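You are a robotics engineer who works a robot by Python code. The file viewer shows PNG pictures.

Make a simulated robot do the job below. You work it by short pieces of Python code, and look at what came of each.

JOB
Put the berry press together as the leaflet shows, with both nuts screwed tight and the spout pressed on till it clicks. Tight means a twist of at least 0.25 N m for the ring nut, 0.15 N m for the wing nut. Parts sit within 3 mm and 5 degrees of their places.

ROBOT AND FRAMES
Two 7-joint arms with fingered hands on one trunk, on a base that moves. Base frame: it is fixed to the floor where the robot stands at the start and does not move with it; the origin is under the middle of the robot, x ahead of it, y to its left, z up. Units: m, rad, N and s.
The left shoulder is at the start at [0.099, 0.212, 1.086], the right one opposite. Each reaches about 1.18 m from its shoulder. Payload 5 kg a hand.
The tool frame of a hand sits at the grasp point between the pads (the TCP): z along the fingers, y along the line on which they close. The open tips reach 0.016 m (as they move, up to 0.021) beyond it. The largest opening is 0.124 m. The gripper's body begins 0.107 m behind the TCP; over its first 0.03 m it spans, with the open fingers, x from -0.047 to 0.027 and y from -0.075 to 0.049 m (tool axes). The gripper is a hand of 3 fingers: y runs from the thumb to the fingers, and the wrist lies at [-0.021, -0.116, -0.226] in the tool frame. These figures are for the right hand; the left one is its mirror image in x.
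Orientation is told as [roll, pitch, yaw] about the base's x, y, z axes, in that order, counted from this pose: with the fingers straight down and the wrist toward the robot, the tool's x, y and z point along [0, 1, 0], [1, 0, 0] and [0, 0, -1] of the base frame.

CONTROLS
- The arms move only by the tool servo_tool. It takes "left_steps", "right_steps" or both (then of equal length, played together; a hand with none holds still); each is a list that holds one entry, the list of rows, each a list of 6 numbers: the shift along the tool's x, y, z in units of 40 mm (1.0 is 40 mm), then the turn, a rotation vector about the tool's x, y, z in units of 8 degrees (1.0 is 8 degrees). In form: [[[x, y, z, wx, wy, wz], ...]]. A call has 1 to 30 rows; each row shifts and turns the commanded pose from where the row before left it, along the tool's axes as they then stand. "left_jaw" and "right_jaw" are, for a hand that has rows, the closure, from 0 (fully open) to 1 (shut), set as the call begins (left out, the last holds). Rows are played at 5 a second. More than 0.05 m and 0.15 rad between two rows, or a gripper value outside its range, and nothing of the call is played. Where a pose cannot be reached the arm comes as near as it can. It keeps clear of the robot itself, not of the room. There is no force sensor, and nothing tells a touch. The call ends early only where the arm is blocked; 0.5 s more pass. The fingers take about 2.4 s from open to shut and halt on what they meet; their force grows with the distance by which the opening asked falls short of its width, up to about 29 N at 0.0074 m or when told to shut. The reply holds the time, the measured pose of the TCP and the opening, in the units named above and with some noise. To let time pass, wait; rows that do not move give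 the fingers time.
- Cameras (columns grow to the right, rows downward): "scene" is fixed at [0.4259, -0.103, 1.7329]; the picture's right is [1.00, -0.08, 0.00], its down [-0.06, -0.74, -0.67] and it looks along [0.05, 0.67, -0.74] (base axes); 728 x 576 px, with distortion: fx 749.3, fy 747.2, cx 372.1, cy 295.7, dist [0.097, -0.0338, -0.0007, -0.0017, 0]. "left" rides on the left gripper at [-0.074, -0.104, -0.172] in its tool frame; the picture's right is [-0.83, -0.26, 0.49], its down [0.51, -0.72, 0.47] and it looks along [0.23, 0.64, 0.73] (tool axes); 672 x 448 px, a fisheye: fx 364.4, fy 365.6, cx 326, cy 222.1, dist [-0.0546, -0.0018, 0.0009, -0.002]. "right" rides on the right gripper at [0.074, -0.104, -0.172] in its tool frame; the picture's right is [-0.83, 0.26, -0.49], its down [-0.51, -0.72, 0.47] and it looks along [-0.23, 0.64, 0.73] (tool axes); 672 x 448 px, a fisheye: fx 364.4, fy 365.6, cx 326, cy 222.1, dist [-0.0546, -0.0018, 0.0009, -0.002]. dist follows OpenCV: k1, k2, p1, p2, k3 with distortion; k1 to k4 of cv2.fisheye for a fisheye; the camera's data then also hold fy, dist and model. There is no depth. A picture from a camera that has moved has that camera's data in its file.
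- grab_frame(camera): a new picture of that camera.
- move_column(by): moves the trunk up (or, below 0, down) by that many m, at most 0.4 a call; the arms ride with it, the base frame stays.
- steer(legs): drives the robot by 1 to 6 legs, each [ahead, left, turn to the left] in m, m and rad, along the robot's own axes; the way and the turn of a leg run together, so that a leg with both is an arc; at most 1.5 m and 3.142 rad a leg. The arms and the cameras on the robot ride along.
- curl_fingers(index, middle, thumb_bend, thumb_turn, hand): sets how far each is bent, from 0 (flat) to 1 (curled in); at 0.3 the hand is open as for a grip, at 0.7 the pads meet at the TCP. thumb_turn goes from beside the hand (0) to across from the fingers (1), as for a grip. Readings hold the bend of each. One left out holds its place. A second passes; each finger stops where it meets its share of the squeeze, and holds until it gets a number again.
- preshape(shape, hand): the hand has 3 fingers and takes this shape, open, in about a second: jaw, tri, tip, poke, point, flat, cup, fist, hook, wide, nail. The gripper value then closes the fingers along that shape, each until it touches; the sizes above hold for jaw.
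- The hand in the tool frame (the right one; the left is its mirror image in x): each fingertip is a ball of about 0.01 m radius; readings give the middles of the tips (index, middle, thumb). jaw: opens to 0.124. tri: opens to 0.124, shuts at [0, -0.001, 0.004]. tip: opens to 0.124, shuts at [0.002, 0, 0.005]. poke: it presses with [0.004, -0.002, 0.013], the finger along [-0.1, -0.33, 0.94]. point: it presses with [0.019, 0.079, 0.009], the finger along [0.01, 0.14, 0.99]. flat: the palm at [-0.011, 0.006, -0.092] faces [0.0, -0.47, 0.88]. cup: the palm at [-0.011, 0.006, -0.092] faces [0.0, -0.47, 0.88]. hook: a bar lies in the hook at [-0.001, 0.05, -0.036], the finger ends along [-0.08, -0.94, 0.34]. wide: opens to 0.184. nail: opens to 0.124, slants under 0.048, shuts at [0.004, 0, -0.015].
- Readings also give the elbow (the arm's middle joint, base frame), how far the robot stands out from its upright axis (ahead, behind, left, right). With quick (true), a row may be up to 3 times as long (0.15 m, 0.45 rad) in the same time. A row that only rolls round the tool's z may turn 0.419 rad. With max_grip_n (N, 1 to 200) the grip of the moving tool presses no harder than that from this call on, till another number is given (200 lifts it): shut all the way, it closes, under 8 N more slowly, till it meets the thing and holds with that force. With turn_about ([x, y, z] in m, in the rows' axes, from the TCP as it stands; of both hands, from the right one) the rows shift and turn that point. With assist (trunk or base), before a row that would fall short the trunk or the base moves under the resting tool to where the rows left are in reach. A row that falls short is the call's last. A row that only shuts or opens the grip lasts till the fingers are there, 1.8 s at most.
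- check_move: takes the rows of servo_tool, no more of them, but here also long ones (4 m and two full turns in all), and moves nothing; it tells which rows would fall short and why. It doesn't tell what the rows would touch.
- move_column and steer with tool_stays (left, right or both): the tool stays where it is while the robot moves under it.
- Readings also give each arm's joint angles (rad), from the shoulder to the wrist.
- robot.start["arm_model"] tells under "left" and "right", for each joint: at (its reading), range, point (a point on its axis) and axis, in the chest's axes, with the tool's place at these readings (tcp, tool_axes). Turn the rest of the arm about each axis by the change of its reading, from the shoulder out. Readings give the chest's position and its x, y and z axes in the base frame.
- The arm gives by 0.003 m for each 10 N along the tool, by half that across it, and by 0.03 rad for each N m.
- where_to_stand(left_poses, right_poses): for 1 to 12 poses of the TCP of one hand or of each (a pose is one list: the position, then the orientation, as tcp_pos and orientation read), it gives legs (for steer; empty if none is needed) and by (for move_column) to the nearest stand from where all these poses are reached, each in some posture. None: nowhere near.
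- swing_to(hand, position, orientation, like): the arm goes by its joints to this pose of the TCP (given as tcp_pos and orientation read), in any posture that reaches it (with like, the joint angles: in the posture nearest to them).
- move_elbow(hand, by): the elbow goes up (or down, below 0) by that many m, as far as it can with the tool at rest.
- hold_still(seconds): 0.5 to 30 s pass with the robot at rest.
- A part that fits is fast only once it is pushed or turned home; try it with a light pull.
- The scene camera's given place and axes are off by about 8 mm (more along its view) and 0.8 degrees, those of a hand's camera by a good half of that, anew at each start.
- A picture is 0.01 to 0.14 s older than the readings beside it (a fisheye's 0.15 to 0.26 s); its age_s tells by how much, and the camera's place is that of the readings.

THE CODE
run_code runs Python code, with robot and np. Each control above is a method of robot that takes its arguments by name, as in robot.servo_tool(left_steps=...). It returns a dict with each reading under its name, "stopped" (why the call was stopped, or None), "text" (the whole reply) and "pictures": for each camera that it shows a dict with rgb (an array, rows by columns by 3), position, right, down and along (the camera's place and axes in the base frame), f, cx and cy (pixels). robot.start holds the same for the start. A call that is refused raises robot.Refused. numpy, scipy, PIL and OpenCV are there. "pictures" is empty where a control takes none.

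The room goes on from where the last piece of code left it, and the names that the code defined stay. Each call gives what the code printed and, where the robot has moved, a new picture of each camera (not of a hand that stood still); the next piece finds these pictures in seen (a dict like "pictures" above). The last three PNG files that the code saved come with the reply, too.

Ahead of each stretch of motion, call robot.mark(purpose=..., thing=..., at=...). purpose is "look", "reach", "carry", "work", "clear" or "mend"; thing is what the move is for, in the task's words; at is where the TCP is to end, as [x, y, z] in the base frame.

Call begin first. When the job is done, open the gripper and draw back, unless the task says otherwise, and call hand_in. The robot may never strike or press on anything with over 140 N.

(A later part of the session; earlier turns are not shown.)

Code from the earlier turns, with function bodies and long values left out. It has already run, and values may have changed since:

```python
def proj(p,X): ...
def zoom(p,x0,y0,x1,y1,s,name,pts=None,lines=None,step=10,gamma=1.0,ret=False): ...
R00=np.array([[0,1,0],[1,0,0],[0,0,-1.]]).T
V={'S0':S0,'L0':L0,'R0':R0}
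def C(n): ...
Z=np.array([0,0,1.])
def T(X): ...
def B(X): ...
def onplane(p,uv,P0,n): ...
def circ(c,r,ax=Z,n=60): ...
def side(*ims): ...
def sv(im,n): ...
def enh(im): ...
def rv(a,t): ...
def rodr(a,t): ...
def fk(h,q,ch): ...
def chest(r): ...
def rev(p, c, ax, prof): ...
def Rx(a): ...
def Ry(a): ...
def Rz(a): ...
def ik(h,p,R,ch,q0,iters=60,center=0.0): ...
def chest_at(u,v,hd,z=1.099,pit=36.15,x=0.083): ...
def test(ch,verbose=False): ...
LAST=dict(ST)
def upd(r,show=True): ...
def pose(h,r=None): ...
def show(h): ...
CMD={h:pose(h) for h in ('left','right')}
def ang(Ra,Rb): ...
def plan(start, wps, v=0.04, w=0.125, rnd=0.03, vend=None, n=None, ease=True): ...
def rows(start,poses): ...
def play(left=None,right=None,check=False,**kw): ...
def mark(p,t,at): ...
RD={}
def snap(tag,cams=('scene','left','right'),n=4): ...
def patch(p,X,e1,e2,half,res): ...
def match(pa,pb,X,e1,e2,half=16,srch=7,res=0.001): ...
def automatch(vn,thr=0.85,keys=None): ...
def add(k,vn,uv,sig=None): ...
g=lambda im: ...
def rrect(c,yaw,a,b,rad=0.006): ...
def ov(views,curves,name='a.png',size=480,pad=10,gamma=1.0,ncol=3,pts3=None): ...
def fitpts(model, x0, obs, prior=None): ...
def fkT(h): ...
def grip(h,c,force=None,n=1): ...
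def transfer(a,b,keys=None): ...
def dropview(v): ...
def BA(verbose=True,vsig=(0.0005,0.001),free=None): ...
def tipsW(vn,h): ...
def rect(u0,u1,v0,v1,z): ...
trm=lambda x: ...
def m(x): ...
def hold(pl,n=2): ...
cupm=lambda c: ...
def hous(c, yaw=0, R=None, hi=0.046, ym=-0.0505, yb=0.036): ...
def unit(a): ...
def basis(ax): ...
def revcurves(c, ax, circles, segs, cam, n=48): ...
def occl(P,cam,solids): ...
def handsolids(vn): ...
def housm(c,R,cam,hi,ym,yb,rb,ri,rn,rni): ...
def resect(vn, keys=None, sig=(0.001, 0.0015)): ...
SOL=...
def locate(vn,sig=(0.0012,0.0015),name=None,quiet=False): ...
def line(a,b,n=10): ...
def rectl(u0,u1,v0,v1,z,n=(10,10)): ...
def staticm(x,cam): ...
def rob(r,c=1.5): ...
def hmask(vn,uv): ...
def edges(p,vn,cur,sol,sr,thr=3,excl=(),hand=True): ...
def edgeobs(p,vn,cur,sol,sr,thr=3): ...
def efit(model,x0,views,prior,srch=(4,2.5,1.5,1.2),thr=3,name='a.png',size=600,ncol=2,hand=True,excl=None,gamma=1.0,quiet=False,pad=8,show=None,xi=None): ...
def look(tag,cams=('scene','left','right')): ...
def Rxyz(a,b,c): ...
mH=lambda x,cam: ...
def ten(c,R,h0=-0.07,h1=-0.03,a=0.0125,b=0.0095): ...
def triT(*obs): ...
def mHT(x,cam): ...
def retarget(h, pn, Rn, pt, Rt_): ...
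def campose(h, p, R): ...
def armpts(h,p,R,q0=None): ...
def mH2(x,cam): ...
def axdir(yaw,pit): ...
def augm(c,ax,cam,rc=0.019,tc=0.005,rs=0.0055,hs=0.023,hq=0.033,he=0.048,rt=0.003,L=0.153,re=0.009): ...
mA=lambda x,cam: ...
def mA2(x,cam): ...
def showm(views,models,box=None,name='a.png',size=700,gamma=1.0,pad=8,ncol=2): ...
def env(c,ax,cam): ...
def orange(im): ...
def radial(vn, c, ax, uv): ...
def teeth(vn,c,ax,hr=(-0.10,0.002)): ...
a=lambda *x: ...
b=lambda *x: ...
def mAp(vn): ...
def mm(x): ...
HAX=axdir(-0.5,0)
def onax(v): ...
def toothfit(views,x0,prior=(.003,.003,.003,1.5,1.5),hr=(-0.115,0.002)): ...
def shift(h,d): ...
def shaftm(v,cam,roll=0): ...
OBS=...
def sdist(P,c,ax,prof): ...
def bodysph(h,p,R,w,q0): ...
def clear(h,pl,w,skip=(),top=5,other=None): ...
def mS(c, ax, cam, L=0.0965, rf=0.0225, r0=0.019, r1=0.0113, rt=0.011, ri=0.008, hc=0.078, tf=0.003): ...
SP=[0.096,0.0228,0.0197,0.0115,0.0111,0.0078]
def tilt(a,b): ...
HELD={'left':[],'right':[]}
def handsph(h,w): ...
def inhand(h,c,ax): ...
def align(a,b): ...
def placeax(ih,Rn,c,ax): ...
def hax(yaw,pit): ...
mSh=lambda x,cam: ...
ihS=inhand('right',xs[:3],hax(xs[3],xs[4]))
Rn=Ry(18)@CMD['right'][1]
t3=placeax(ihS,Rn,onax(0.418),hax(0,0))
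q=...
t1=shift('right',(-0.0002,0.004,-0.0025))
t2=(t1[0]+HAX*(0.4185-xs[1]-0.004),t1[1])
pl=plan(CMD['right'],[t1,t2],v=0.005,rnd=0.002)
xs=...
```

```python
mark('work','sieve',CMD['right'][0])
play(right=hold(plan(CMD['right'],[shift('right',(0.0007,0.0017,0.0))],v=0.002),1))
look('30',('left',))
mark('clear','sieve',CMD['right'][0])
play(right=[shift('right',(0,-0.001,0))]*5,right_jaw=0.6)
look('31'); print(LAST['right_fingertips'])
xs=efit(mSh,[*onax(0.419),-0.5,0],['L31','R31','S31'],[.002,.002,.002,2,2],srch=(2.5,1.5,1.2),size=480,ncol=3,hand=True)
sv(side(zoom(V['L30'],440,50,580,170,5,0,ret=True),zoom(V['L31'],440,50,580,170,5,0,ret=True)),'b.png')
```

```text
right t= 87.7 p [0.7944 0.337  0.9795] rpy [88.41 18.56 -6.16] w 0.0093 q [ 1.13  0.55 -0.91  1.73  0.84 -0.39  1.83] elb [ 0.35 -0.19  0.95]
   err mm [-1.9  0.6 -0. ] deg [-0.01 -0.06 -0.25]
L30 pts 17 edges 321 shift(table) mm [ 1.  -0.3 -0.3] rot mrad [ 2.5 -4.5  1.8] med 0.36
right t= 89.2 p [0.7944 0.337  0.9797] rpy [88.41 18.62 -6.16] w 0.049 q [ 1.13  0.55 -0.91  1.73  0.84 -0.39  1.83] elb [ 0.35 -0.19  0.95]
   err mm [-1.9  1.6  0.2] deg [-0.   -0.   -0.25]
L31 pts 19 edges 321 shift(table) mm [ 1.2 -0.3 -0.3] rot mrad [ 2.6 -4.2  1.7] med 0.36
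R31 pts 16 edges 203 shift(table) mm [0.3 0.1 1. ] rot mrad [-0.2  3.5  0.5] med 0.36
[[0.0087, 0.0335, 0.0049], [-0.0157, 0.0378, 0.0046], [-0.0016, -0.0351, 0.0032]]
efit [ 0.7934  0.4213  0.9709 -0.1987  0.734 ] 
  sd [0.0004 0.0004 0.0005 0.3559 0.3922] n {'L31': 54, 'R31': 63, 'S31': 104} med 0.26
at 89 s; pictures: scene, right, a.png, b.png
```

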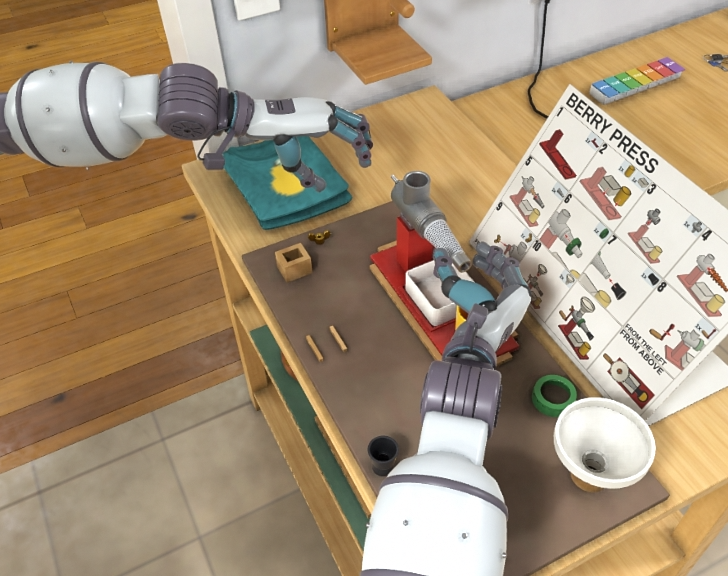

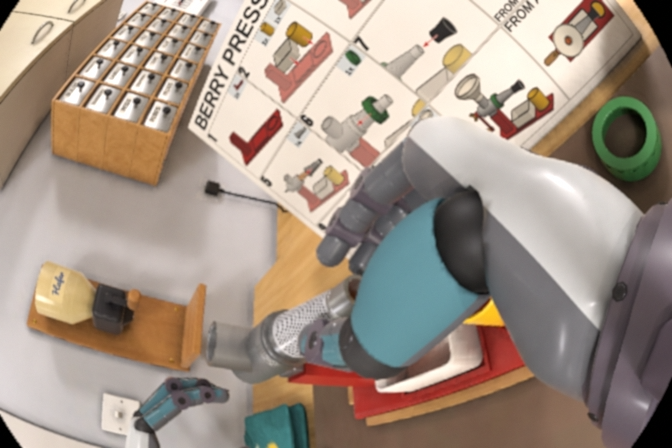

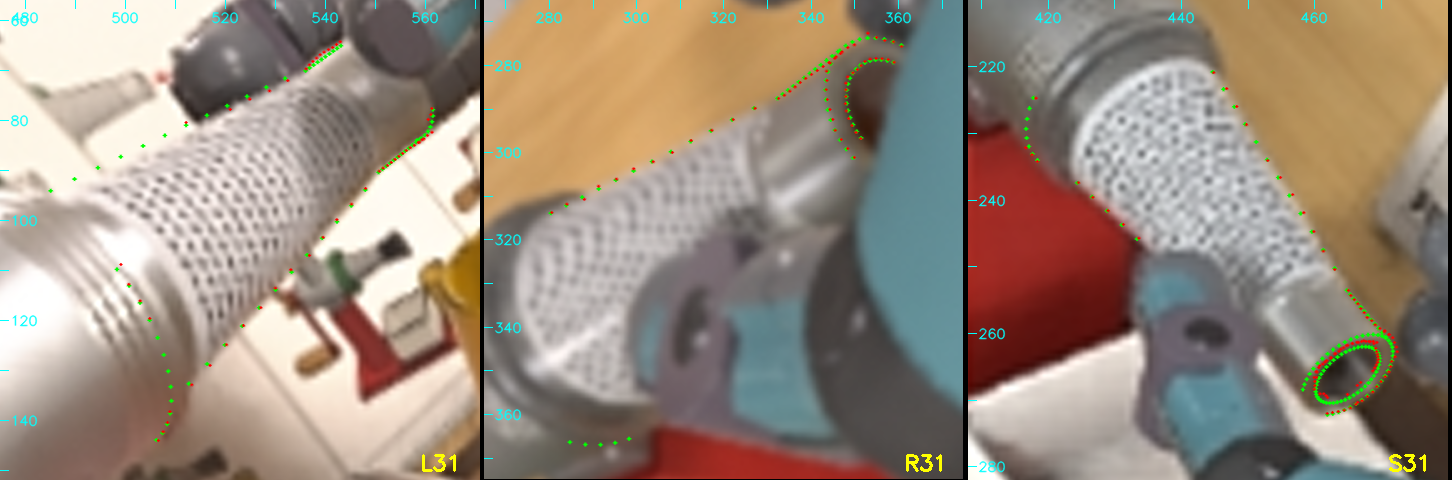

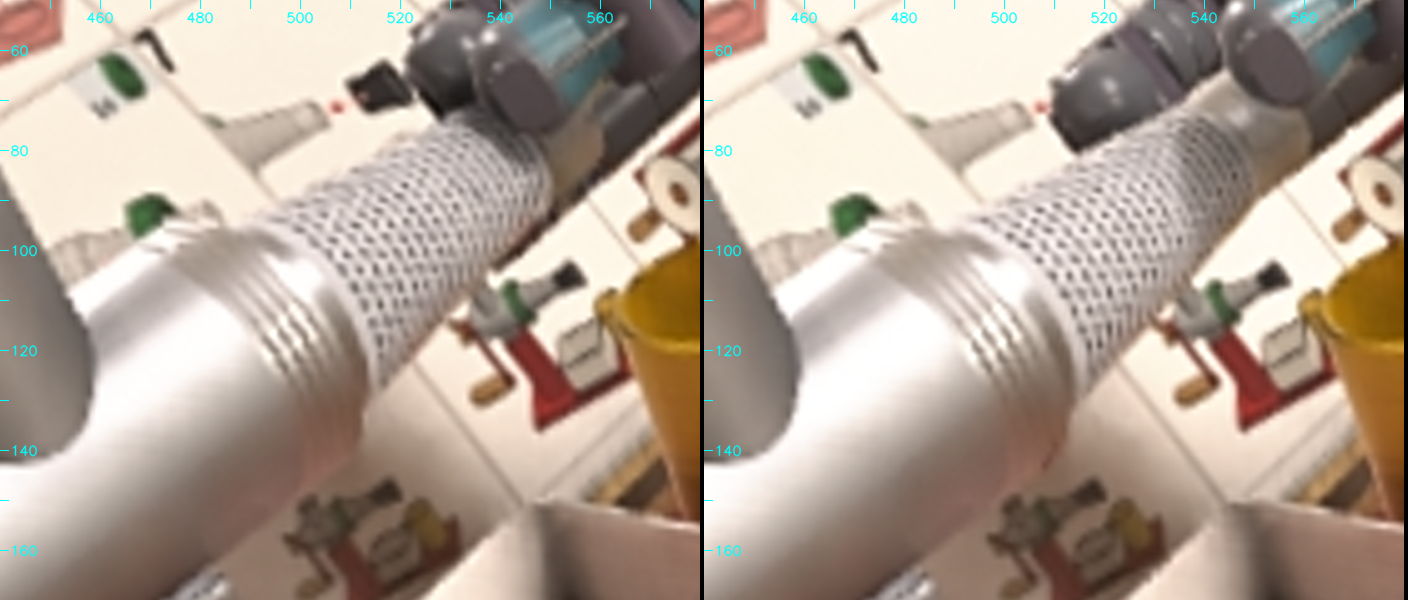

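```python
def mR(c,ax,cam,H=0.018,ro=0.029,rl=0.0198,rin=None):
    # c: middle of the open (threaded) face, ax: toward the lip face
    ax=unit(ax); cir=[(0,ro),(H,ro-0.0003)]
    if (cam-c)@ax>0: cir+=[(H,rl)]
    elif rin: cir+=[(0,rin)]
    return revcurves(c,ax,cir,[(0,ro,H,ro)],cam),[(np.array(c),ax,[(0,ro),(H,ro)])]
xr=efit(lambda x,cam:(lambda a:(a[0],a[1]+[OBS['hopper']]))(mR(x[:3],Z,cam,*x[3:])),[0.8413,0.151,0.8335,0.018,0.029,0.0198],['R29','L13','L16','S0','L0','R22'],[.002,.002,.0005,.002,.001,.001],srch=(2.5,1.5,1.2),size=460,ncol=3)
def totool(vn,h,uv,xt):
    p,R=pose(h,RD[vn]); X=T(onplane(C(vn),uv,B(p+R@[xt,0,0]),B(R[:,0]))); return ((X-p)@R).round(4)
print(totool('S0','left',[(362,153),(366,158),(372,161),(378,161.3),(384,160)],0.008))
def toolgrid(vn,h,x0):
    p,R=pose(h,RD[vn]); return [proj(C(vn),B(p+np.array([(x0,y,z) for y in (-0.03,0.03)])@R.T)) for z in (-0.07,-0.08,-0.09,-0.1)]+[proj(C(vn),B(p+np.array([(x0,y,z) for z in (-0.11,-0.06)])@R.T)) for y in (-0.015,0,0.015)]
sv(side(zoom(V['S17'],265,90,375,200,6,0,ret=True,lines=toolgrid('S17','left',0.002)),zoom(V['S14'],360,60,470,170,6,0,ret=True,lines=toolgrid('S14','left',0.002))),'b.png')
```

```text
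efit [0.8405 0.1511 0.8341 0.0201 0.0289 0.0199] 
  sd [0.0001 0.0001 0.0003 0.0003 0.0001 0.0001] n {'R29': 119, 'L13': 139, 'L16': 144, 'S0': 109, 'L0': 140, 'R22': 138} med 0.15
[[ 0.008   0.003  -0.0792]
 [ 0.008   0.0077 -0.0712]
 [ 0.008   0.0151 -0.066 ]
 [ 0.008   0.0225 -0.065 ]
 [ 0.008   0.03   -0.0664]]
at 89 s; pictures: a.png, b.png
```

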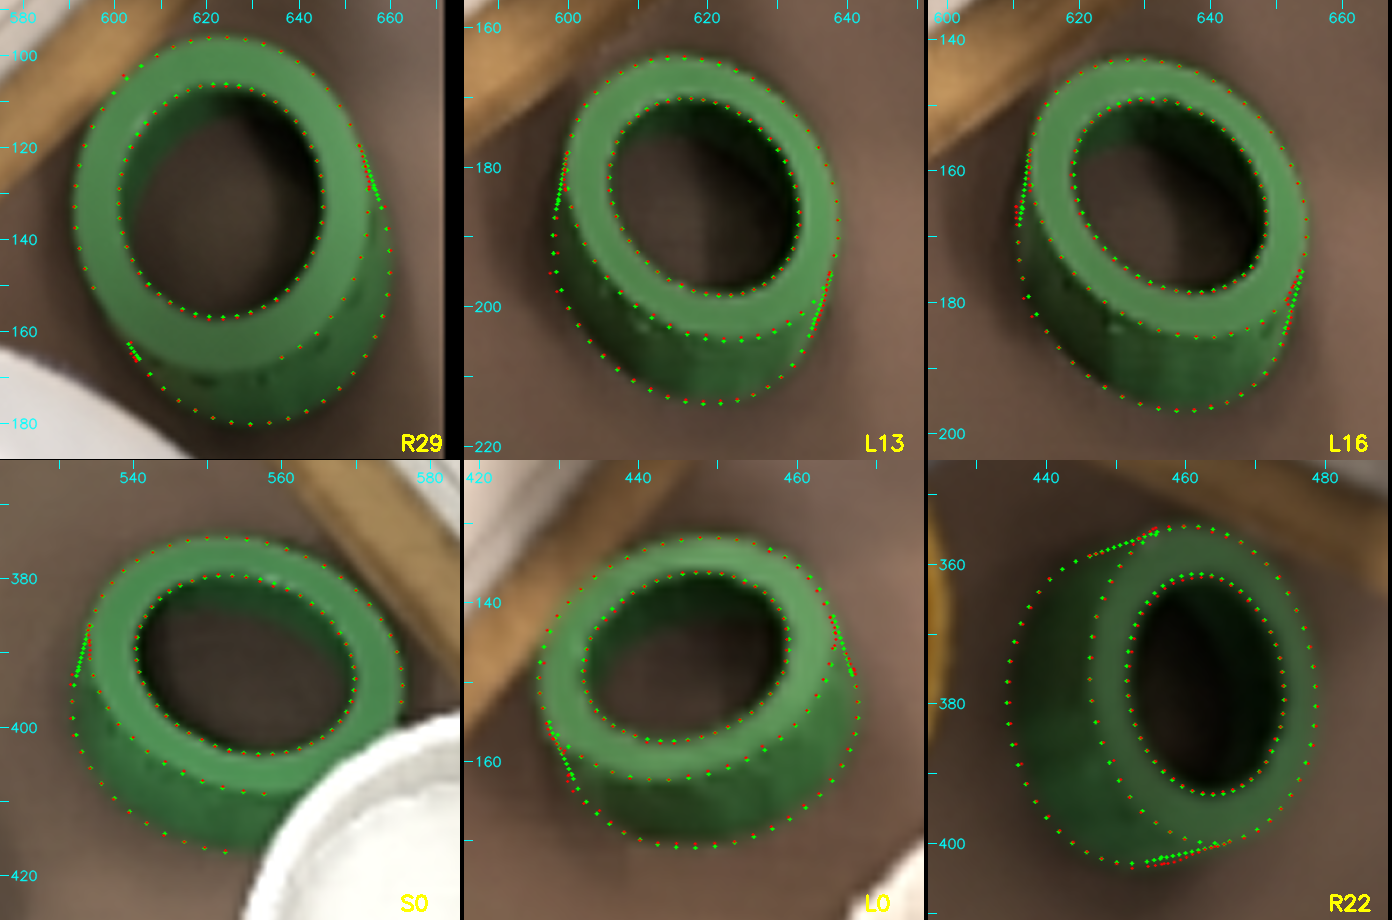

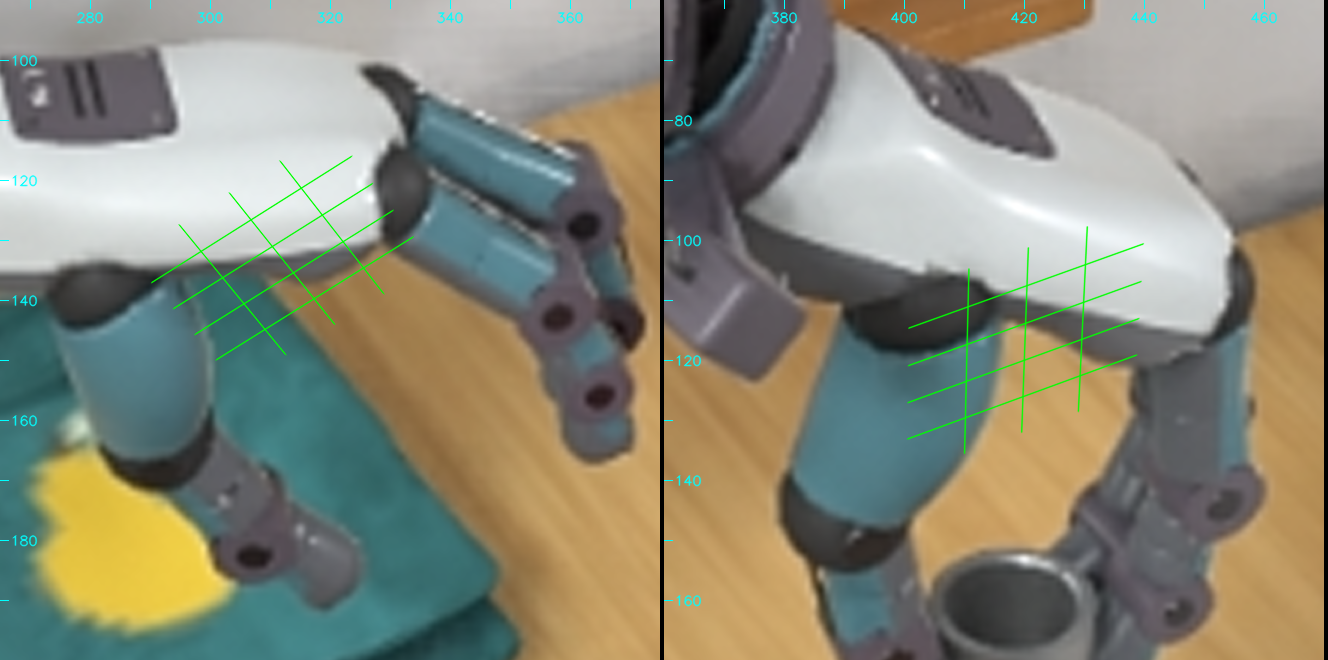

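```python
RP=[0.0201,0.0289,0.0199]
HELD['right']=[]; SOL.pop('auger'); SOL['sieve']=(np.array([0.7938,0.3245,0.971]),np.array([0,1.,0]),[(0,0.0111),(0.018,0.0115),(0.091,0.0195),(0.0911,0.023),(0.0945,0.023)])
GC=np.array([-0.002,-0.003,0.005])
def ringpose(v,al,phi):
    R=Rz(-0.5)@Ry(phi)@Rx(90-al)@R00; return (onax(v)-R@GC,R)
def sweep(h,poses,w,q0,labels,skip=()):
    q=np.array(q0); ln=np.array([-0.866,0,0.5])
    for (p,R),lb in zip(poses,labels):
        for k in range(2): nm,P,r,q,e=bodysph(h,p,R,w,q)
        ds={k:sdist(P,*v)-r for k,v in {**SOL,**OBS}.items() if k not in skip}
        ds['leaflet']=np.where((P[:,1]>0.07-r)&(P[:,1]<0.47+r)&(P[:,2]<1.16+r),(P-[0.915,0,0.831])@ln-r,9)
        ds['table']=np.where((P[:,0]>0.5)&(P[:,1]>-0.1),P[:,2]-0.833-r,9); ds['wall']=np.hypot(np.maximum(0.575-P[:,0],0),np.maximum(0.90-P[:,1],0))-r
        ds['shelf']=np.linalg.norm(np.maximum(np.maximum(np.array([0.855,0.78,0.96])-P,P-[1.02,0.9,1.25]),0),axis=1)-r
        o=sorted([(d.min(),k,nm[d.argmin()]) for k,d in ds.items()])[:3]
        print(lb,['%s %.0f %s'%(k,d*1000,n) for d,k,n in o],'q',q.round(2),'e',round(e,3),'elb',P[-1].round(2))
for al in (10,20,30):
    ph=list(range(0,161,20)); sweep('right',[ringpose(0.41,al,f) for f in ph],0.075,LAST['right_joint angles'],[(al,f) for f in ph],skip=('hous','ring'))
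```

```text
(10, 0) ['knob -8 ball', 'sieve 11 thumb', 'cup 32 palm'] q [ 1.26  0.48 -1.08  1.62  0.8  -0.23  1.58] e 0.0 elb [ 0.39 -0.16  0.97]
(10, 20) ['sieve 11 thumb', 'cup 24 palm', 'knob 25 ball'] q [ 1.34  0.49 -1.12  1.62  1.04 -0.45  1.71] e 0.0 elb [ 0.42 -0.16  1.  ]
(10, 40) ['sieve 12 thumb', 'cup 13 middle', 'tray 18 middle'] q [ 1.42  0.48 -1.15  1.57  1.3  -0.65  1.8 ] e 0.0 elb [ 0.44 -0.16  1.03]
(10, 60) ['cup 0 middle', 'tray 6 middle', 'sieve 12 thumb'] q [ 1.47  0.45 -1.14  1.48  1.55 -0.85  1.89] e 0.0 elb [ 0.45 -0.14  1.05]
(10, 80) ['cup -6 middle', 'tray 1 middle', 'sieve 12 palm'] q [ 1.51  0.39 -1.13  1.35  1.76 -1.06  1.99] e 0.0 elb [ 0.47 -0.12  1.06]
(10, 100) ['cup -2 middle', 'tray 5 middle', 'sieve 12 palm'] q [ 1.53  0.33 -1.12  1.19  1.95 -1.26  2.1 ] e 0.0 elb [ 0.48 -0.09  1.06]
(10, 120) ['cup -1 palm', 'sieve 12 palm', 'tray 16 index'] q [ 1.55  0.26 -1.11  1.01  2.12 -1.45  2.24] e 0.0 elb [ 0.49 -0.06  1.07]
(10, 140) ['cup -3 palm', 'leaflet 11 cam', 'sieve 12 palm'] q [ 1.56  0.18 -1.1   0.82  2.27 -1.62  2.41] e 0.0 elb [ 0.5  -0.02  1.07]
(10, 160) ['leaflet -2 cam', 'cup -1 palm', 'sieve 12 palm'] q [ 1.55  0.1  -1.08  0.64  2.43 -1.76  2.62] e 0.0 elb [0.5  0.01 1.07]
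(20, 0) ['sieve 11 thumb', 'knob 23 ball', 'neck 42 thumb'] q [ 1.31  0.48 -1.1   1.66  0.75 -0.42  1.58] e 0.0 elb [ 0.41 -0.16  0.99]
(20, 20) ['sieve 11 thumb', 'neck 40 thumb', 'cup 42 middle'] q [ 1.44  0.49 -1.18  1.61  1.09 -0.59  1.64] e 0.0 elb [ 0.44 -0.16  1.04]
(20, 40) ['sieve 11 thumb', 'tray 25 middle', 'cup 26 middle'] q [ 1.51  0.46 -1.19  1.51  1.42 -0.78  1.66] e 0.0 elb [ 0.46 -0.15  1.06]
(20, 60) ['tray 10 middle', 'cup 10 middle', 'sieve 12 thumb'] q [ 1.55  0.41 -1.18  1.37  1.67 -0.99  1.7 ] e 0.0 elb [ 0.48 -0.13  1.07]
(20, 80) ['cup -2 middle', 'tray 2 middle', 'sieve 12 thumb'] q [ 1.58  0.33 -1.17  1.19  1.88 -1.21  1.78] e 0.0 elb [ 0.49 -0.09  1.08]
(20, 100) ['cup -6 middle', 'tray 3 middle', 'sieve 12 thumb'] q [ 1.59  0.25 -1.16  0.99  2.05 -1.42  1.88] e 0.0 elb [ 0.5  -0.05  1.08]
(20, 120) ['cup -11 palm', 'sieve 12 thumb', 'tray 13 middle'] q [ 1.6   0.16 -1.15  0.77  2.21 -1.62  2.02] e 0.0 elb [ 0.51 -0.01  1.08]
(20, 140) ['cup -18 palm', 'leaflet -15 cam', 'sieve 12 thumb'] q [ 1.6   0.06 -1.13  0.53  2.36 -1.81  2.18] e 0.0 elb [0.51 0.04 1.09]
(20, 160) ['leaflet -23 cam', 'cup -19 palm', 'sieve 12 thumb'] q [ 1.61 -0.06 -1.09  0.26  2.49 -1.99  2.38] e 0.0 elb [0.51 0.09 1.09]
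(30, 0) ['sieve 11 thumb', 'neck 41 thumb', 'col 50 thumb'] q [ 1.39  0.48 -1.14  1.69  0.73 -0.59  1.58] e 0.0 elb [ 0.43 -0.16  1.02]
(30, 20) ['sieve 11 thumb', 'neck 39 thumb', 'col 46 index'] q [ 1.51  0.47 -1.2   1.59  1.13 -0.75  1.56] e 0.0 elb [ 0.46 -0.15  1.06]
(30, 40) ['sieve 11 thumb', 'tray 33 middle', 'neck 35 thumb'] q [ 1.57  0.42 -1.2   1.44  1.46 -0.94  1.53] e 0.0 elb [ 0.48 -0.13  1.08]
(30, 60) ['sieve 12 thumb', 'tray 14 middle', 'cup 23 middle'] q [ 1.6   0.34 -1.18  1.25  1.71 -1.16  1.55] e 0.0 elb [ 0.49 -0.1   1.09]
(30, 80) ['tray 4 middle', 'cup 9 middle', 'sieve 12 thumb'] q [ 1.62  0.25 -1.17  1.02  1.91 -1.38  1.6 ] e 0.0 elb [ 0.51 -0.05  1.1 ]
(30, 100) ['cup -4 middle', 'tray 2 middle', 'sieve 12 thumb'] q [ 1.64  0.13 -1.16  0.74  2.08 -1.61  1.67] e 0.0 elb [0.51 0.   1.1 ]
(30, 120) ['cup -11 middle', 'leaflet -10 cam', 'tray 8 middle'] q [ 1.67 -0.03 -1.15  0.36  2.21 -1.87  1.74] e 0.0 elb [0.52 0.08 1.12]
(30, 140) ['leaflet -37 cam', 'cup -18 palm', 'tray 5 palm'] q [ 1.61 -0.03 -1.08  0.36  2.34 -1.94  2.03] e 0.026 elb [0.51 0.08 1.09]
(30, 160) ['leaflet -42 cam', 'cup -25 palm', 'table -1 cam'] q [ 1.54 -0.03 -1.01  0.36  2.51 -1.94  2.34] e 0.04 elb [0.5  0.08 1.06]
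at 89 s; pictures: none, as the robot has not moved
```

```python
GC=np.array([-0.0035,-0.003,0.005])
for al in (45,60,75):
    ph=list(range(-60,121,20)); sweep('right',[ringpose(0.418,al,f) for f in ph],0.075,LAST['right_joint angles'],[(al,f) for f in ph],skip=('hous','ring','sieve'))
```

```text
(45, -60) ['spout -1 ball', 'neck 14 index', 'col 21 thumb'] q [ 0.85  0.19 -0.69  1.7  -0.57 -0.15  1.33] e 0.0 elb [ 0.28 -0.03  0.84]
(45, -40) ['knob 19 ball', 'neck 22 index', 'col 28 thumb'] q [ 1.1   0.36 -0.94  1.78 -0.17 -0.53  1.44] e 0.0 elb [ 0.36 -0.11  0.91]
(45, -20) ['neck 30 index', 'col 36 thumb', 'knob 50 ball'] q [ 1.28  0.4  -1.04  1.78  0.27 -0.76  1.46] e 0.0 elb [ 0.41 -0.13  0.98]
(45, 0) ['neck 34 thumb', 'col 45 thumb', 'tray 67 middle'] q [ 1.42  0.39 -1.08  1.69  0.69 -0.92  1.44] e 0.0 elb [ 0.45 -0.12  1.02]
(45, 20) ['neck 32 thumb', 'col 39 index', 'tray 50 middle'] q [ 1.5   0.35 -1.07  1.53  1.06 -1.09  1.39] e 0.0 elb [ 0.47 -0.1   1.05]
(45, 40) ['neck 26 thumb', 'col 29 index', 'tray 36 middle'] q [ 1.56  0.27 -1.05  1.31  1.35 -1.28  1.36] e 0.0 elb [ 0.49 -0.06  1.08]
(45, 60) ['neck 20 thumb', 'col 21 index', 'tray 21 middle'] q [ 1.61  0.17 -1.02  1.03  1.57 -1.48  1.34] e 0.0 elb [ 0.51 -0.02  1.09]
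(45, 80) ['tray 6 middle', 'col 12 index', 'neck 17 thumb'] q [ 1.66  0.02 -1.01  0.65  1.73 -1.7   1.31] e 0.0 elb [0.52 0.05 1.12]
(45, 100) ['tray -1 middle', 'col 9 index', 'leaflet 10 cam'] q [ 1.78 -0.2  -0.98  0.05  1.8  -1.96  1.2 ] e 0.022 elb [0.52 0.16 1.17]
(45, 120) ['leaflet -38 cam', 'tray 1 middle', 'cup 5 palm'] q [ 1.72 -0.18 -0.9   0.05  1.92 -2.01  1.46] e 0.066 elb [0.52 0.15 1.15]
(60, -60) ['neck 13 index', 'spout 16 ball', 'col 20 thumb'] q [ 0.92  0.21 -0.85  1.77 -0.82 -0.53  1.46] e 0.0 elb [ 0.3  -0.04  0.85]
(60, -40) ['neck 21 index', 'col 27 thumb', 'spout 45 ball'] q [ 1.1   0.28 -0.94  1.83 -0.24 -0.85  1.29] e 0.0 elb [ 0.37 -0.07  0.91]
(60, -20) ['neck 29 index', 'col 35 thumb', 'tray 62 thumb'] q [ 1.23  0.27 -0.93  1.79  0.19 -1.09  1.22] e 0.0 elb [ 0.41 -0.07  0.95]
(60, 0) ['neck 33 index', 'col 44 thumb', 'tray 69 middle'] q [ 1.34  0.22 -0.88  1.66  0.55 -1.3   1.18] e 0.0 elb [ 0.45 -0.04  0.99]
(60, 20) ['neck 31 thumb', 'col 36 index', 'tray 52 middle'] q [ 1.42  0.15 -0.82  1.45  0.83 -1.48  1.15] e 0.0 elb [ 0.47 -0.01  1.02]
(60, 40) ['neck 26 thumb', 'col 26 index', 'tray 38 middle'] q [ 1.51  0.06 -0.77  1.16  1.04 -1.65  1.12] e 0.0 elb [0.5  0.03 1.05]
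(60, 60) ['col 18 index', 'neck 20 thumb', 'tray 28 middle'] q [ 1.61 -0.05 -0.73  0.77  1.19 -1.8   1.06] e 0.0 elb [0.51 0.08 1.1 ]
(60, 80) ['tray 8 middle', 'col 10 index', 'neck 16 thumb'] q [ 1.72 -0.17 -0.7   0.33  1.28 -1.95  1.  ] e 0.028 elb [0.52 0.13 1.16]
(60, 100) ['leaflet -27 wrist', 'tray -3 middle', 'col 7 index'] q [ 1.67 -0.14 -0.64  0.33  1.4  -2.01  1.19] e 0.091 elb [0.52 0.12 1.13]
(60, 120) ['leaflet -77 wrist', 'tray -4 middle', 'col 11 index'] q [ 1.6  -0.12 -0.57  0.33  1.56 -2.01  1.43] e 0.141 elb [0.51 0.11 1.1 ]
(75, -60) ['neck 11 index', 'col 20 thumb', 'spout 29 ball'] q [ 1.06  0.22 -1.06  1.77 -0.87 -0.94  1.45] e 0.0 elb [ 0.35 -0.04  0.89]
(75, -40) ['neck 17 index', 'col 26 thumb', 'tray 48 thumb'] q [ 1.14  0.19 -0.99  1.82 -0.35 -1.13  1.19] e 0.0 elb [ 0.38 -0.03  0.91]
(75, -20) ['neck 27 index', 'col 34 thumb', 'tray 62 thumb'] q [ 1.23  0.14 -0.9   1.76  0.04 -1.36  1.06] e 0.0 elb [ 0.42 -0.01  0.94]
(75, 0) ['neck 32 index', 'col 43 thumb', 'tray 72 middle'] q [ 1.32  0.06 -0.8   1.6   0.35 -1.56  0.98] e 0.0 elb [0.45 0.03 0.98]
(75, 20) ['neck 31 thumb', 'col 33 index', 'tray 55 middle'] q [ 1.42 -0.02 -0.71  1.35  0.57 -1.73  0.93] e 0.0 elb [0.48 0.07 1.02]
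(75, 40) ['neck 24 thumb', 'col 24 index', 'tray 40 middle'] q [ 1.53 -0.11 -0.63  1.    0.74 -1.86  0.87] e 0.0 elb [0.5  0.11 1.07]
(75, 60) ['col 15 index', 'neck 19 thumb', 'tray 30 middle'] q [ 1.76 -0.26 -0.56  0.36  0.85 -1.89  0.71] e 0.0 elb [0.52 0.17 1.18]
(75, 80) ['col 7 index', 'tray 10 middle', 'neck 16 thumb'] q [ 1.71 -0.22 -0.54  0.36  0.94 -2.01  0.81] e 0.083 elb [0.52 0.15 1.16]
(75, 100) ['leaflet -53 wrist', 'tray -4 middle', 'col 6 index'] q [ 1.66 -0.18 -0.5   0.36  1.08 -2.01  0.96] e 0.165 elb [0.51 0.14 1.13]
(75, 120) ['leaflet -105 wrist', 'tray -9 middle', 'col 9 index'] q [ 1.6  -0.15 -0.44  0.36  1.26 -2.01  1.18] e 0.225 elb [0.51 0.12 1.1 ]
at 89 s; pictures: none, as the robot has not moved
```

```python
Rr=Rz(10)@Rx(-13)@R00; pR=np.array([0.8405,0.1511,0.8482])-Rr@[-0.002,-0.003,0.005]
p0,R0c=CMD['right']
pl=plan(CMD['right'],[(p0+R0c[:,0]*0.03+[0,-0.02,0],Rx(-8)@R0c),((0.815,0.23,1.0),Ry(6)@Rx(40)@R00),(pR+[0,0,0.075],Rr),(pR,Rr)],v=[0.025,0.04,0.04,0.018],rnd=0.02)
clear('right',pl[:3],0.06,top=4); clear('right',pl[3:],0.08,top=6)
```

```text
clear(3 rows): ['sieve 18mm middle@0', 'cup 28mm middle@0', 'knob 33mm ball@0', 'tray 65mm middle@0'] joint margin 0.76 j 4
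clear(18 rows): ['table 2mm index@17', 'ring 8mm thumb@17', 'leaflet 17mm middle@17', 'hopper 36mm thumb@13', 'sieve 42mm thumb@0', 'cup 56mm middle@0'] joint margin 0.76 j 6
at 89 s; pictures: none, as the robot has not moved
```

```python
mark('reach','ring nut',pR)
pl=plan(CMD['right'],[(p0+R0c[:,0]*0.03+[0,-0.02,0],Rx(-8)@R0c),((0.815,0.23,1.0),Ry(6)@Rx(40)@R00),(pR+[0,0,0.075],Rr),(pR+[0,0,0.0005],Rr)],v=[0.025,0.04,0.04,0.018],rnd=0.02)
play(right=hold(pl),right_jaw=0.37)
look('32')
p,R=pose('right'); tips=p+np.array(LAST['right_fingertips'])@R.T; print(tips.round(4))
xr=efit(lambda x,cam:mR(x[:3],Z,cam,*RP),[0.8405,0.1511,0.8341],['R32','L32','S32'],[.002,.002,.0005],srch=(3,1.5,1.2),size=480,ncol=3,pad=25)
xs=efit(mSh,[*onax(0.42),-0.5,0.5],['L32','R32','S32'],[.002,.002,.002,2,2],srch=(2.5,1.5,1.2),size=480,ncol=3,name='b.png')
```

```text
right t= 93.9 p [0.8406 0.154  0.8547] rpy [-13.12  -0.06  10.12] w 0.0749 q [ 1.72  0.56 -1.54  1.59  0.66 -1.22  0.94] elb [ 0.47 -0.19  1.14]
   err mm [-2.3 -0.7  1.6] deg [-0.11 -0.08  0.12]
L32 pts 18 edges 324 shift(table) mm [ 1.1 -0.3 -0.2] rot mrad [ 2.3 -4.5  2.2] med 0.36
R32 pts 6 edges 22 shift(table) mm [ 0.2 -0.4 -0.7] rot mrad [-0.8  0.1 -0. ] med 0.29
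[[0.8864 0.169  0.8487]
 [0.8916 0.1453 0.8534]
 [0.7912 0.1437 0.8525]]
efit [0.8408 0.1513 0.834 ] 
  sd [0.0003 0.0002 0.0003] n {'R32': 72, 'L32': 98, 'S32': 10} med 0.17
Traceback (most recent call last):
  File "code71", line 8, in <module>
    xs=efit(mSh,[*onax(0.42),-0.5,0.5],['L32','R32','S32'],[.002,.002,.002,2,2],srch=(2.5,1.5,1.2),size=480,ncol=3,name='b.png')
  File "code37", line 29, in efit
    data={v:edges(Cs[v],v,*model(x,cams[v]),sr,thr,(excl or {}).get(v,()),hand) for v in allv}
                           ~~~~~^^^^^^^^^^^
  File "code59", line 6, in <lambda>
    mSh=lambda x,cam:(lambda cs:(cs[0],cs[1]+[SOL['auger'],SOL['hous']]))(mS(x[:3],hax(x[3],x[4]),cam,*SP))
                     ~~~~~~~~~~~~~~~~~~~~~~~~~~~~~~~~~~~~~~~~~~~~~~~~~~~~^^^^^^^^^^^^^^^^^^^^^^^^^^^^^^^^^^
  File "code59", line 6, in <lambda>
    mSh=lambda x,cam:(lambda cs:(cs[0],cs[1]+[SOL['auger'],SOL['hous']]))(mS(x[:3],hax(x[3],x[4]),cam,*SP))
                                              ~~~^^^^^^^^^
KeyError: 'auger'
at 94 s; pictures: scene, right, a.png
```

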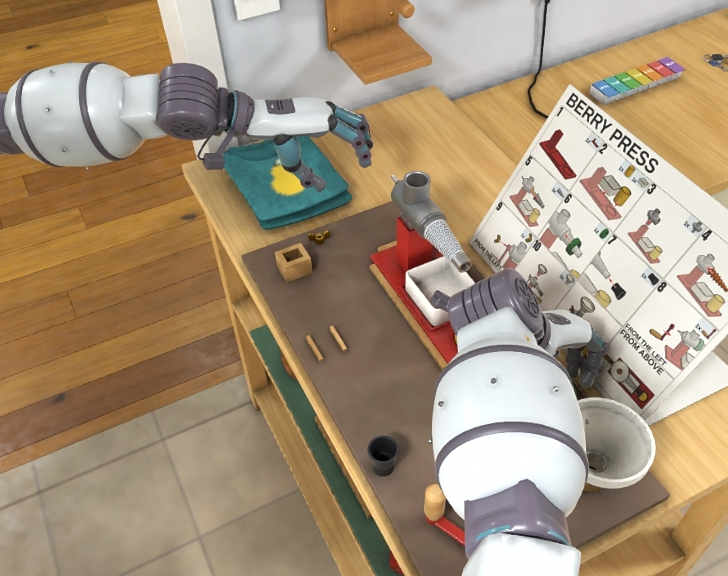

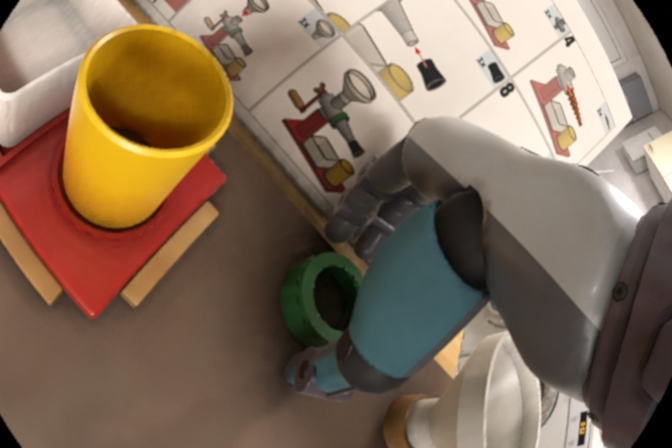

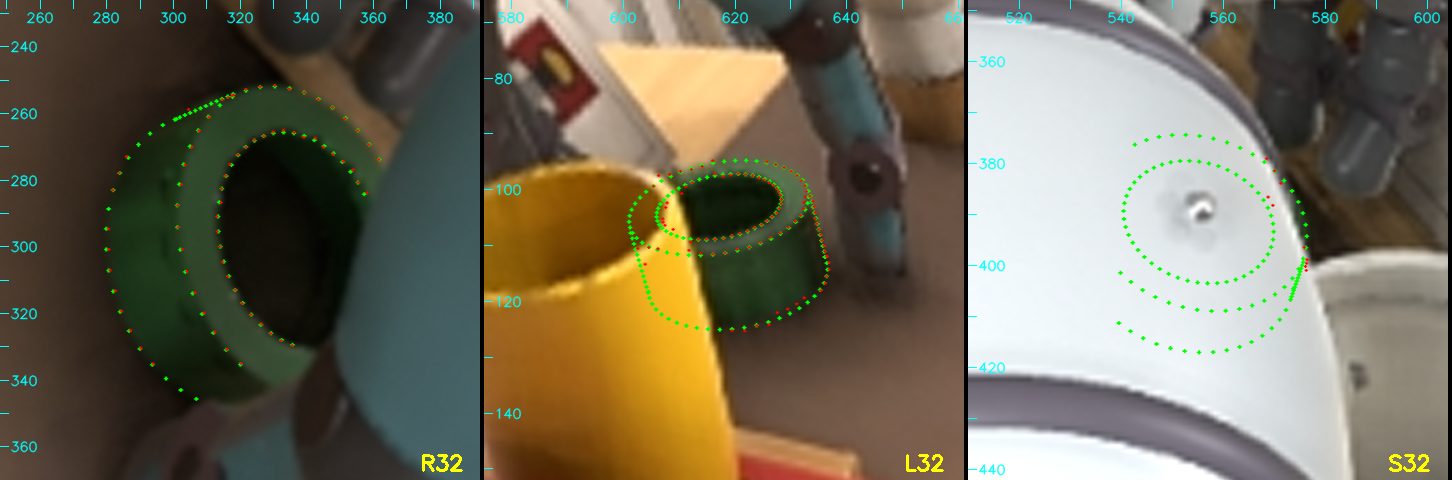

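```python
mSh=lambda x,cam:(lambda cs:(cs[0],cs[1]+[SOL['hous']]))(mS(x[:3],hax(x[3],x[4]),cam,*SP))
xs=efit(mSh,[*onax(0.42),-0.5,0.5],['L32','S32'],[.002,.002,.002,2,2],srch=(2.5,1.5,1.2),size=600,name='b.png')
print('sieve tip',(xs[:3]+hax(xs[3],xs[4])*SP[0]).round(4))
play(right=[shift('right',(0.0018,0.0005,-0.002))])
grip('right',1.0,18)
look('33',('left','right'))
xr=efit(lambda x,cam:mR(x[:3],tilt(x[3],x[4]),cam,*RP),[0.8405,0.1511,0.8341,0,0],['R33','L33'],[.002,.002,.0005,1,1],srch=(4,1.5,1.2),size=600,pad=25)
p,R=pose('right'); tips=p+np.array(LAST['right_fingertips'])@R.T; print(tips.round(4))
```

```text
efit [0.7931 0.4215 0.9714 0.2398 1.227 ] 
  sd [0.0004 0.0003 0.0006 0.3349 0.4454] n {'L32': 57, 'S32': 133} med 0.22
sieve tip [0.7935 0.3255 0.9693]
right t= 94.4 p [0.8439 0.1557 0.8519] rpy [-13.12   0.    10.12] w 0.0754 q [ 1.71  0.56 -1.54  1.58  0.66 -1.21  0.94] elb [ 0.47 -0.19  1.14]
   err mm [-0.8  0.6  0.8] deg [-0.12 -0.02  0.12]
right t= 95.5 p [0.8437 0.1573 0.8531] rpy [-13.06   0.06   9.95] w 0.0588 q [ 1.71  0.56 -1.54  1.58  0.66 -1.21  0.94] elb [ 0.47 -0.19  1.14]
   err mm [-1.   2.2  2. ] deg [-0.07  0.05 -0.05]
   tips [[0.0091, 0.0428, 0.0049], [-0.0159, 0.0364, 0.005], [-0.0011, -0.041, 0.0037]] bend [0.49, 0.53, 0.5, 1.0] fk err [-1.8  1.9  2.1]
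L33 pts 18 edges 321 shift(table) mm [ 1.1 -0.1 -0.2] rot mrad [ 2.2 -4.7  2.2] med 0.36
R33 pts 6 edges 22 shift(table) mm [ 0.8  0.3 -0.3] rot mrad [-0.4  0.4  1.2] med 0.33
efit [0.844  0.1517 0.8341 0.0058 0.231 ] 
  sd [0.0004 0.0004 0.0003 0.6098 0.5969] n {'R33': 57, 'L33': 67} med 0.13
[[0.8846 0.1724 0.8462]
 [0.8825 0.1472 0.8518]
 [0.8037 0.1484 0.8498]]
at 96 s; pictures: scene, right, b.png, a.png
```

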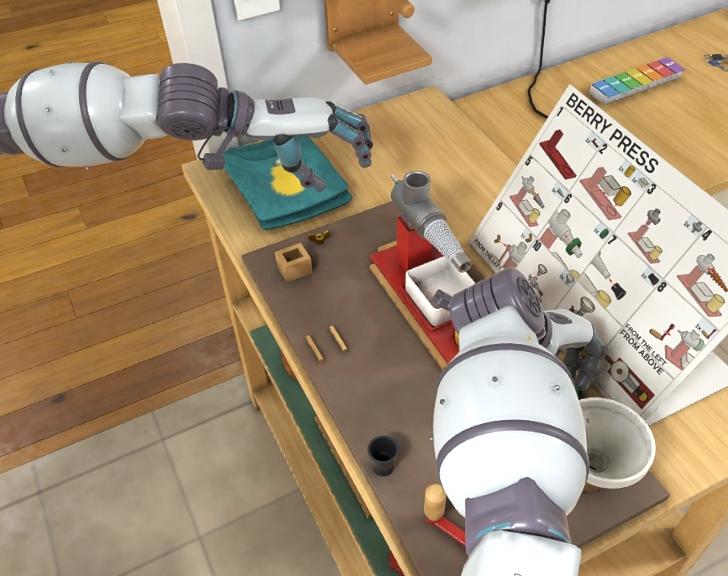

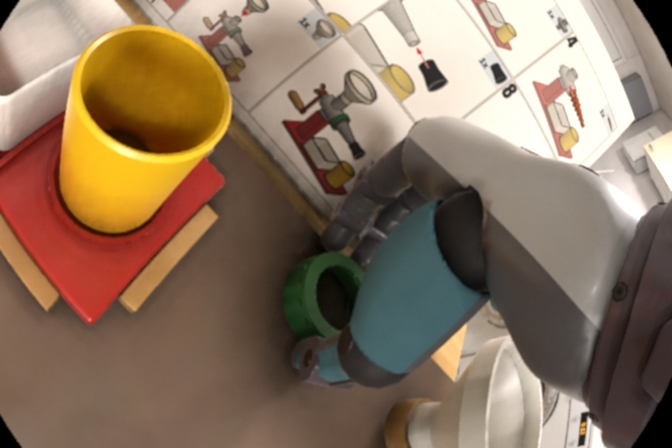

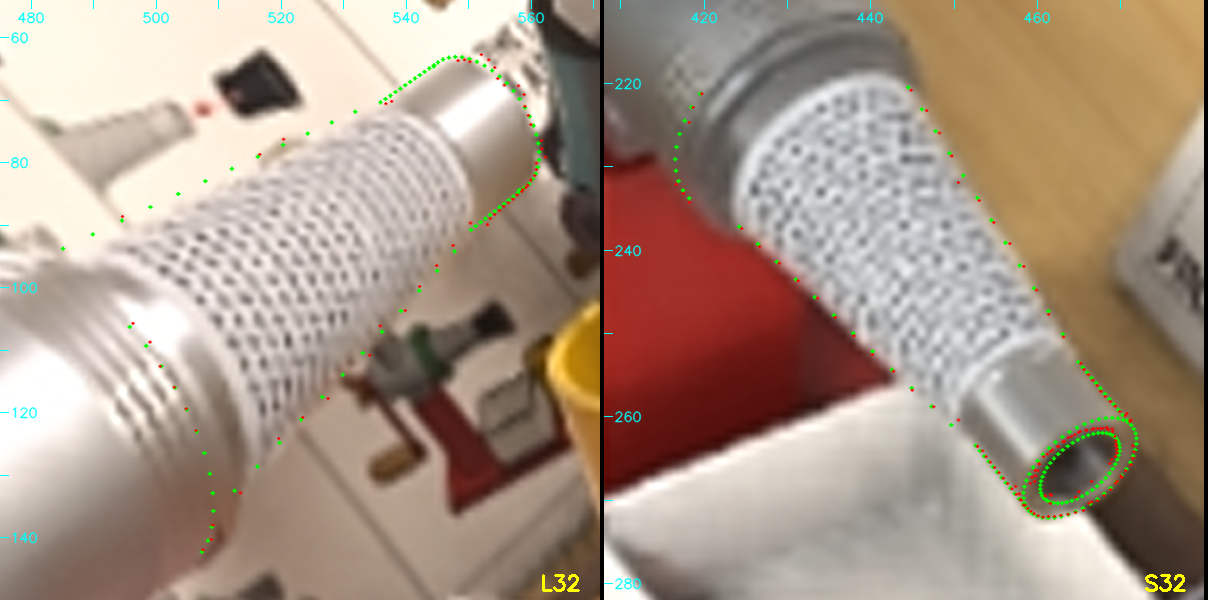

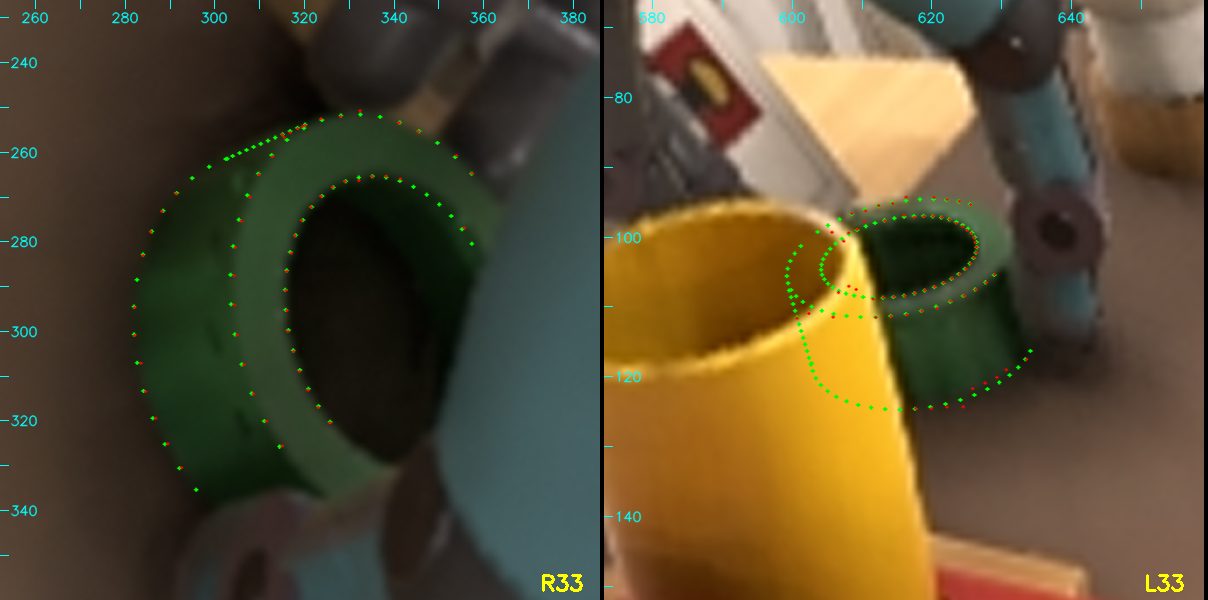

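```python
mark('carry','ring nut',onax(0.31))
play(right=hold(plan(CMD['right'],[shift('right',(0,0,0.007))],v=0.003),2))
look('34',('left','right')); print(LAST['right_fingertips'])
xr=efit(lambda x,cam:mR(x[:3],tilt(x[3],x[4]),cam,*RP),[0.843,0.1511,0.839,0,0],['R34','L34'],[.003,.003,.003,4,4],srch=(5,3,1.5,1.2),size=600,pad=25,excl={'L34':[(580,90,612,140)]})
```

```text
right t= 97.0 p [0.8427 0.1564 0.8594] rpy [-13.06   0.06  10.17] w 0.0515 q [ 1.72  0.56 -1.53  1.59  0.67 -1.22  0.93] elb [ 0.47 -0.19  1.14]
   err mm [-2.   1.2  1.3] deg [-0.07  0.05  0.17]
L34 pts 18 edges 317 shift(table) mm [ 1.7 -0.4 -0.5] rot mrad [ 2.2 -4.1  2.1] med 0.37
R34 pts 6 edges 24 shift(table) mm [ 1.5 -0.2 -0.8] rot mrad [-0.5  0.3  1.8] med 0.25
[[0.0091, 0.0347, 0.0041], [-0.0158, 0.0351, 0.0044], [-0.0004, -0.0355, 0.0025]]
efit [0.8455 0.1524 0.8402 1.5559 0.4883] 
  sd [0.0006 0.0006 0.0005 0.9059 1.0002] n {'R34': 52, 'L34': 46} med 0.15
at 97 s; pictures: scene, right, a.png
```

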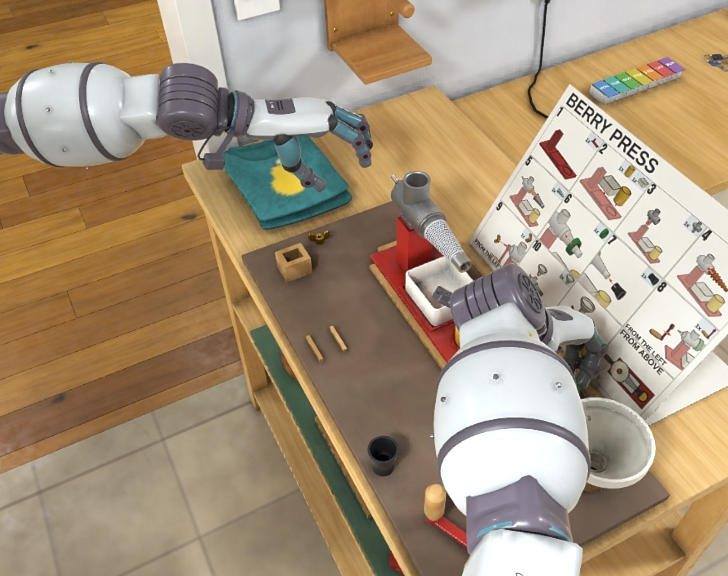

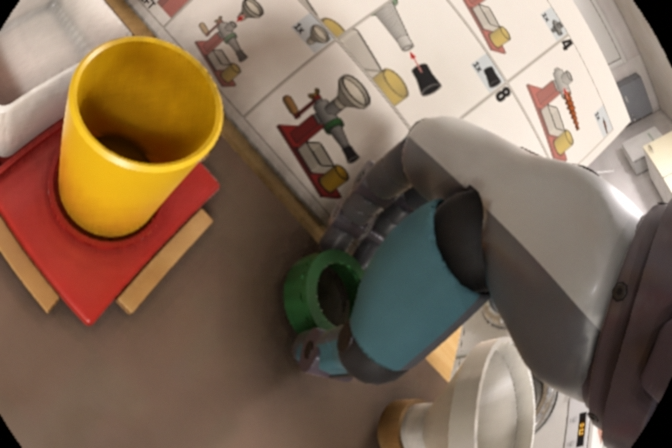

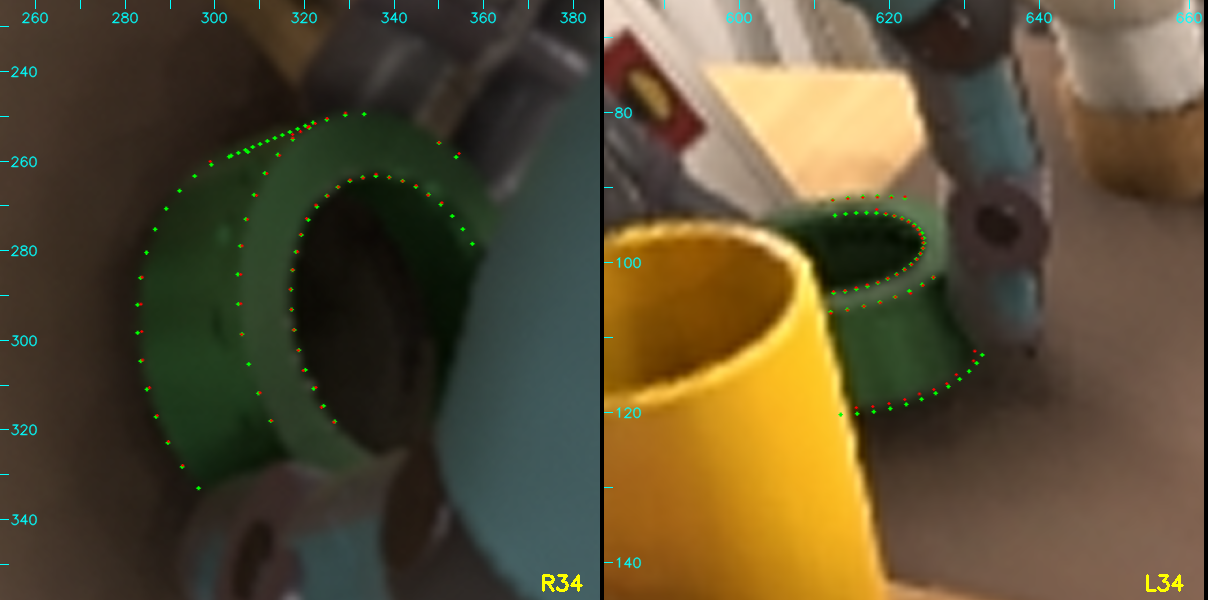

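```python
ihR=inhand('right',xr[:3]-[-0.0005,0.001,0.0005],tilt(xr[3]*0.6,xr[4]*0.6)); print(ihR)
HELD['right']=[(ihR[0]+ihR[1]*0.01+0.02*np.array([np.cos(t),np.sin(t),0]),0.011) for t in np.arange(8)*np.pi/4]
Rn=Rz(-0.5)@Ry(14)@Rx(77)@R00
tR=placeax(ihR,Rn,onax(0.312)+[0,0,-0.001],-HAX); p0,R0c=CMD['right']
pl=plan(CMD['right'],[(p0+[-0.005,0.005,0.07],R0c),((0.815,0.22,0.975),Ry(7)@Rx(35)@R00),tR],v=0.035,rnd=0.03)
clear('right',pl,0.052,top=6,skip=('ring',))
OBS.pop('ring')
mark('carry','ring nut',tR[0])
play(right=hold(pl))
look('35'); print(LAST['right_fingertips'])
mRh=lambda x,cam:(lambda cs:(cs[0],cs[1]+[SOL['hous'],SOL['sieve']]))(mR(x[:3],hax(x[3],x[4]),cam,*RP))
xr=efit(mRh,[*onax(0.312),-0.5,0],['R35','L35','S35'],[.003,.003,.003,4,4],srch=(5,3,1.5,1.2),size=480,ncol=3,pad=15)
```

```text
(array([0.00030463, 0.00059367, 0.01880086]), array([-0.24141735,  0.00220691, -0.97041887]))
clear(16 rows): ['sieve 8mm held@15', 'table 18mm held@0', 'cup 22mm middle@15', 'hopper 30mm held@1', 'leaflet 38mm middle@0', 'tray 61mm held@15'] joint margin 0.73 j 6
right t= 100.6 p [0.7916 0.2941 0.9745] rpy [75.86 14.04 -0.31] w 0.0511 q [ 1.28  0.67 -1.04  1.7   1.28 -0.45  1.36] elb [ 0.37 -0.24  1.02]
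   err mm [-2.1  0.4 -0.6] deg [-0.13  0.04  0.35]
L35 pts 17 edges 323 shift(table) mm [ 0.9 -0.1 -0.3] rot mrad [ 2.3 -4.1  1.8] med 0.37
R35 pts 16 edges 203 shift(table) mm [ 0.9 -1.1  0.1] rot mrad [-2.1  2.7  0.1] med 0.28
[[0.0091, 0.0347, 0.0041], [-0.0158, 0.0351, 0.0044], [-0.001, -0.0357, 0.003]]
efit [0.7913 0.3124 0.9692 0.8008 2.0843] 
  sd [0.0002 0.0004 0.0002 0.7195 0.735 ] n {'R35': 56, 'L35': 67, 'S35': 74} med 0.25
at 101 s; pictures: scene, right, a.png
```

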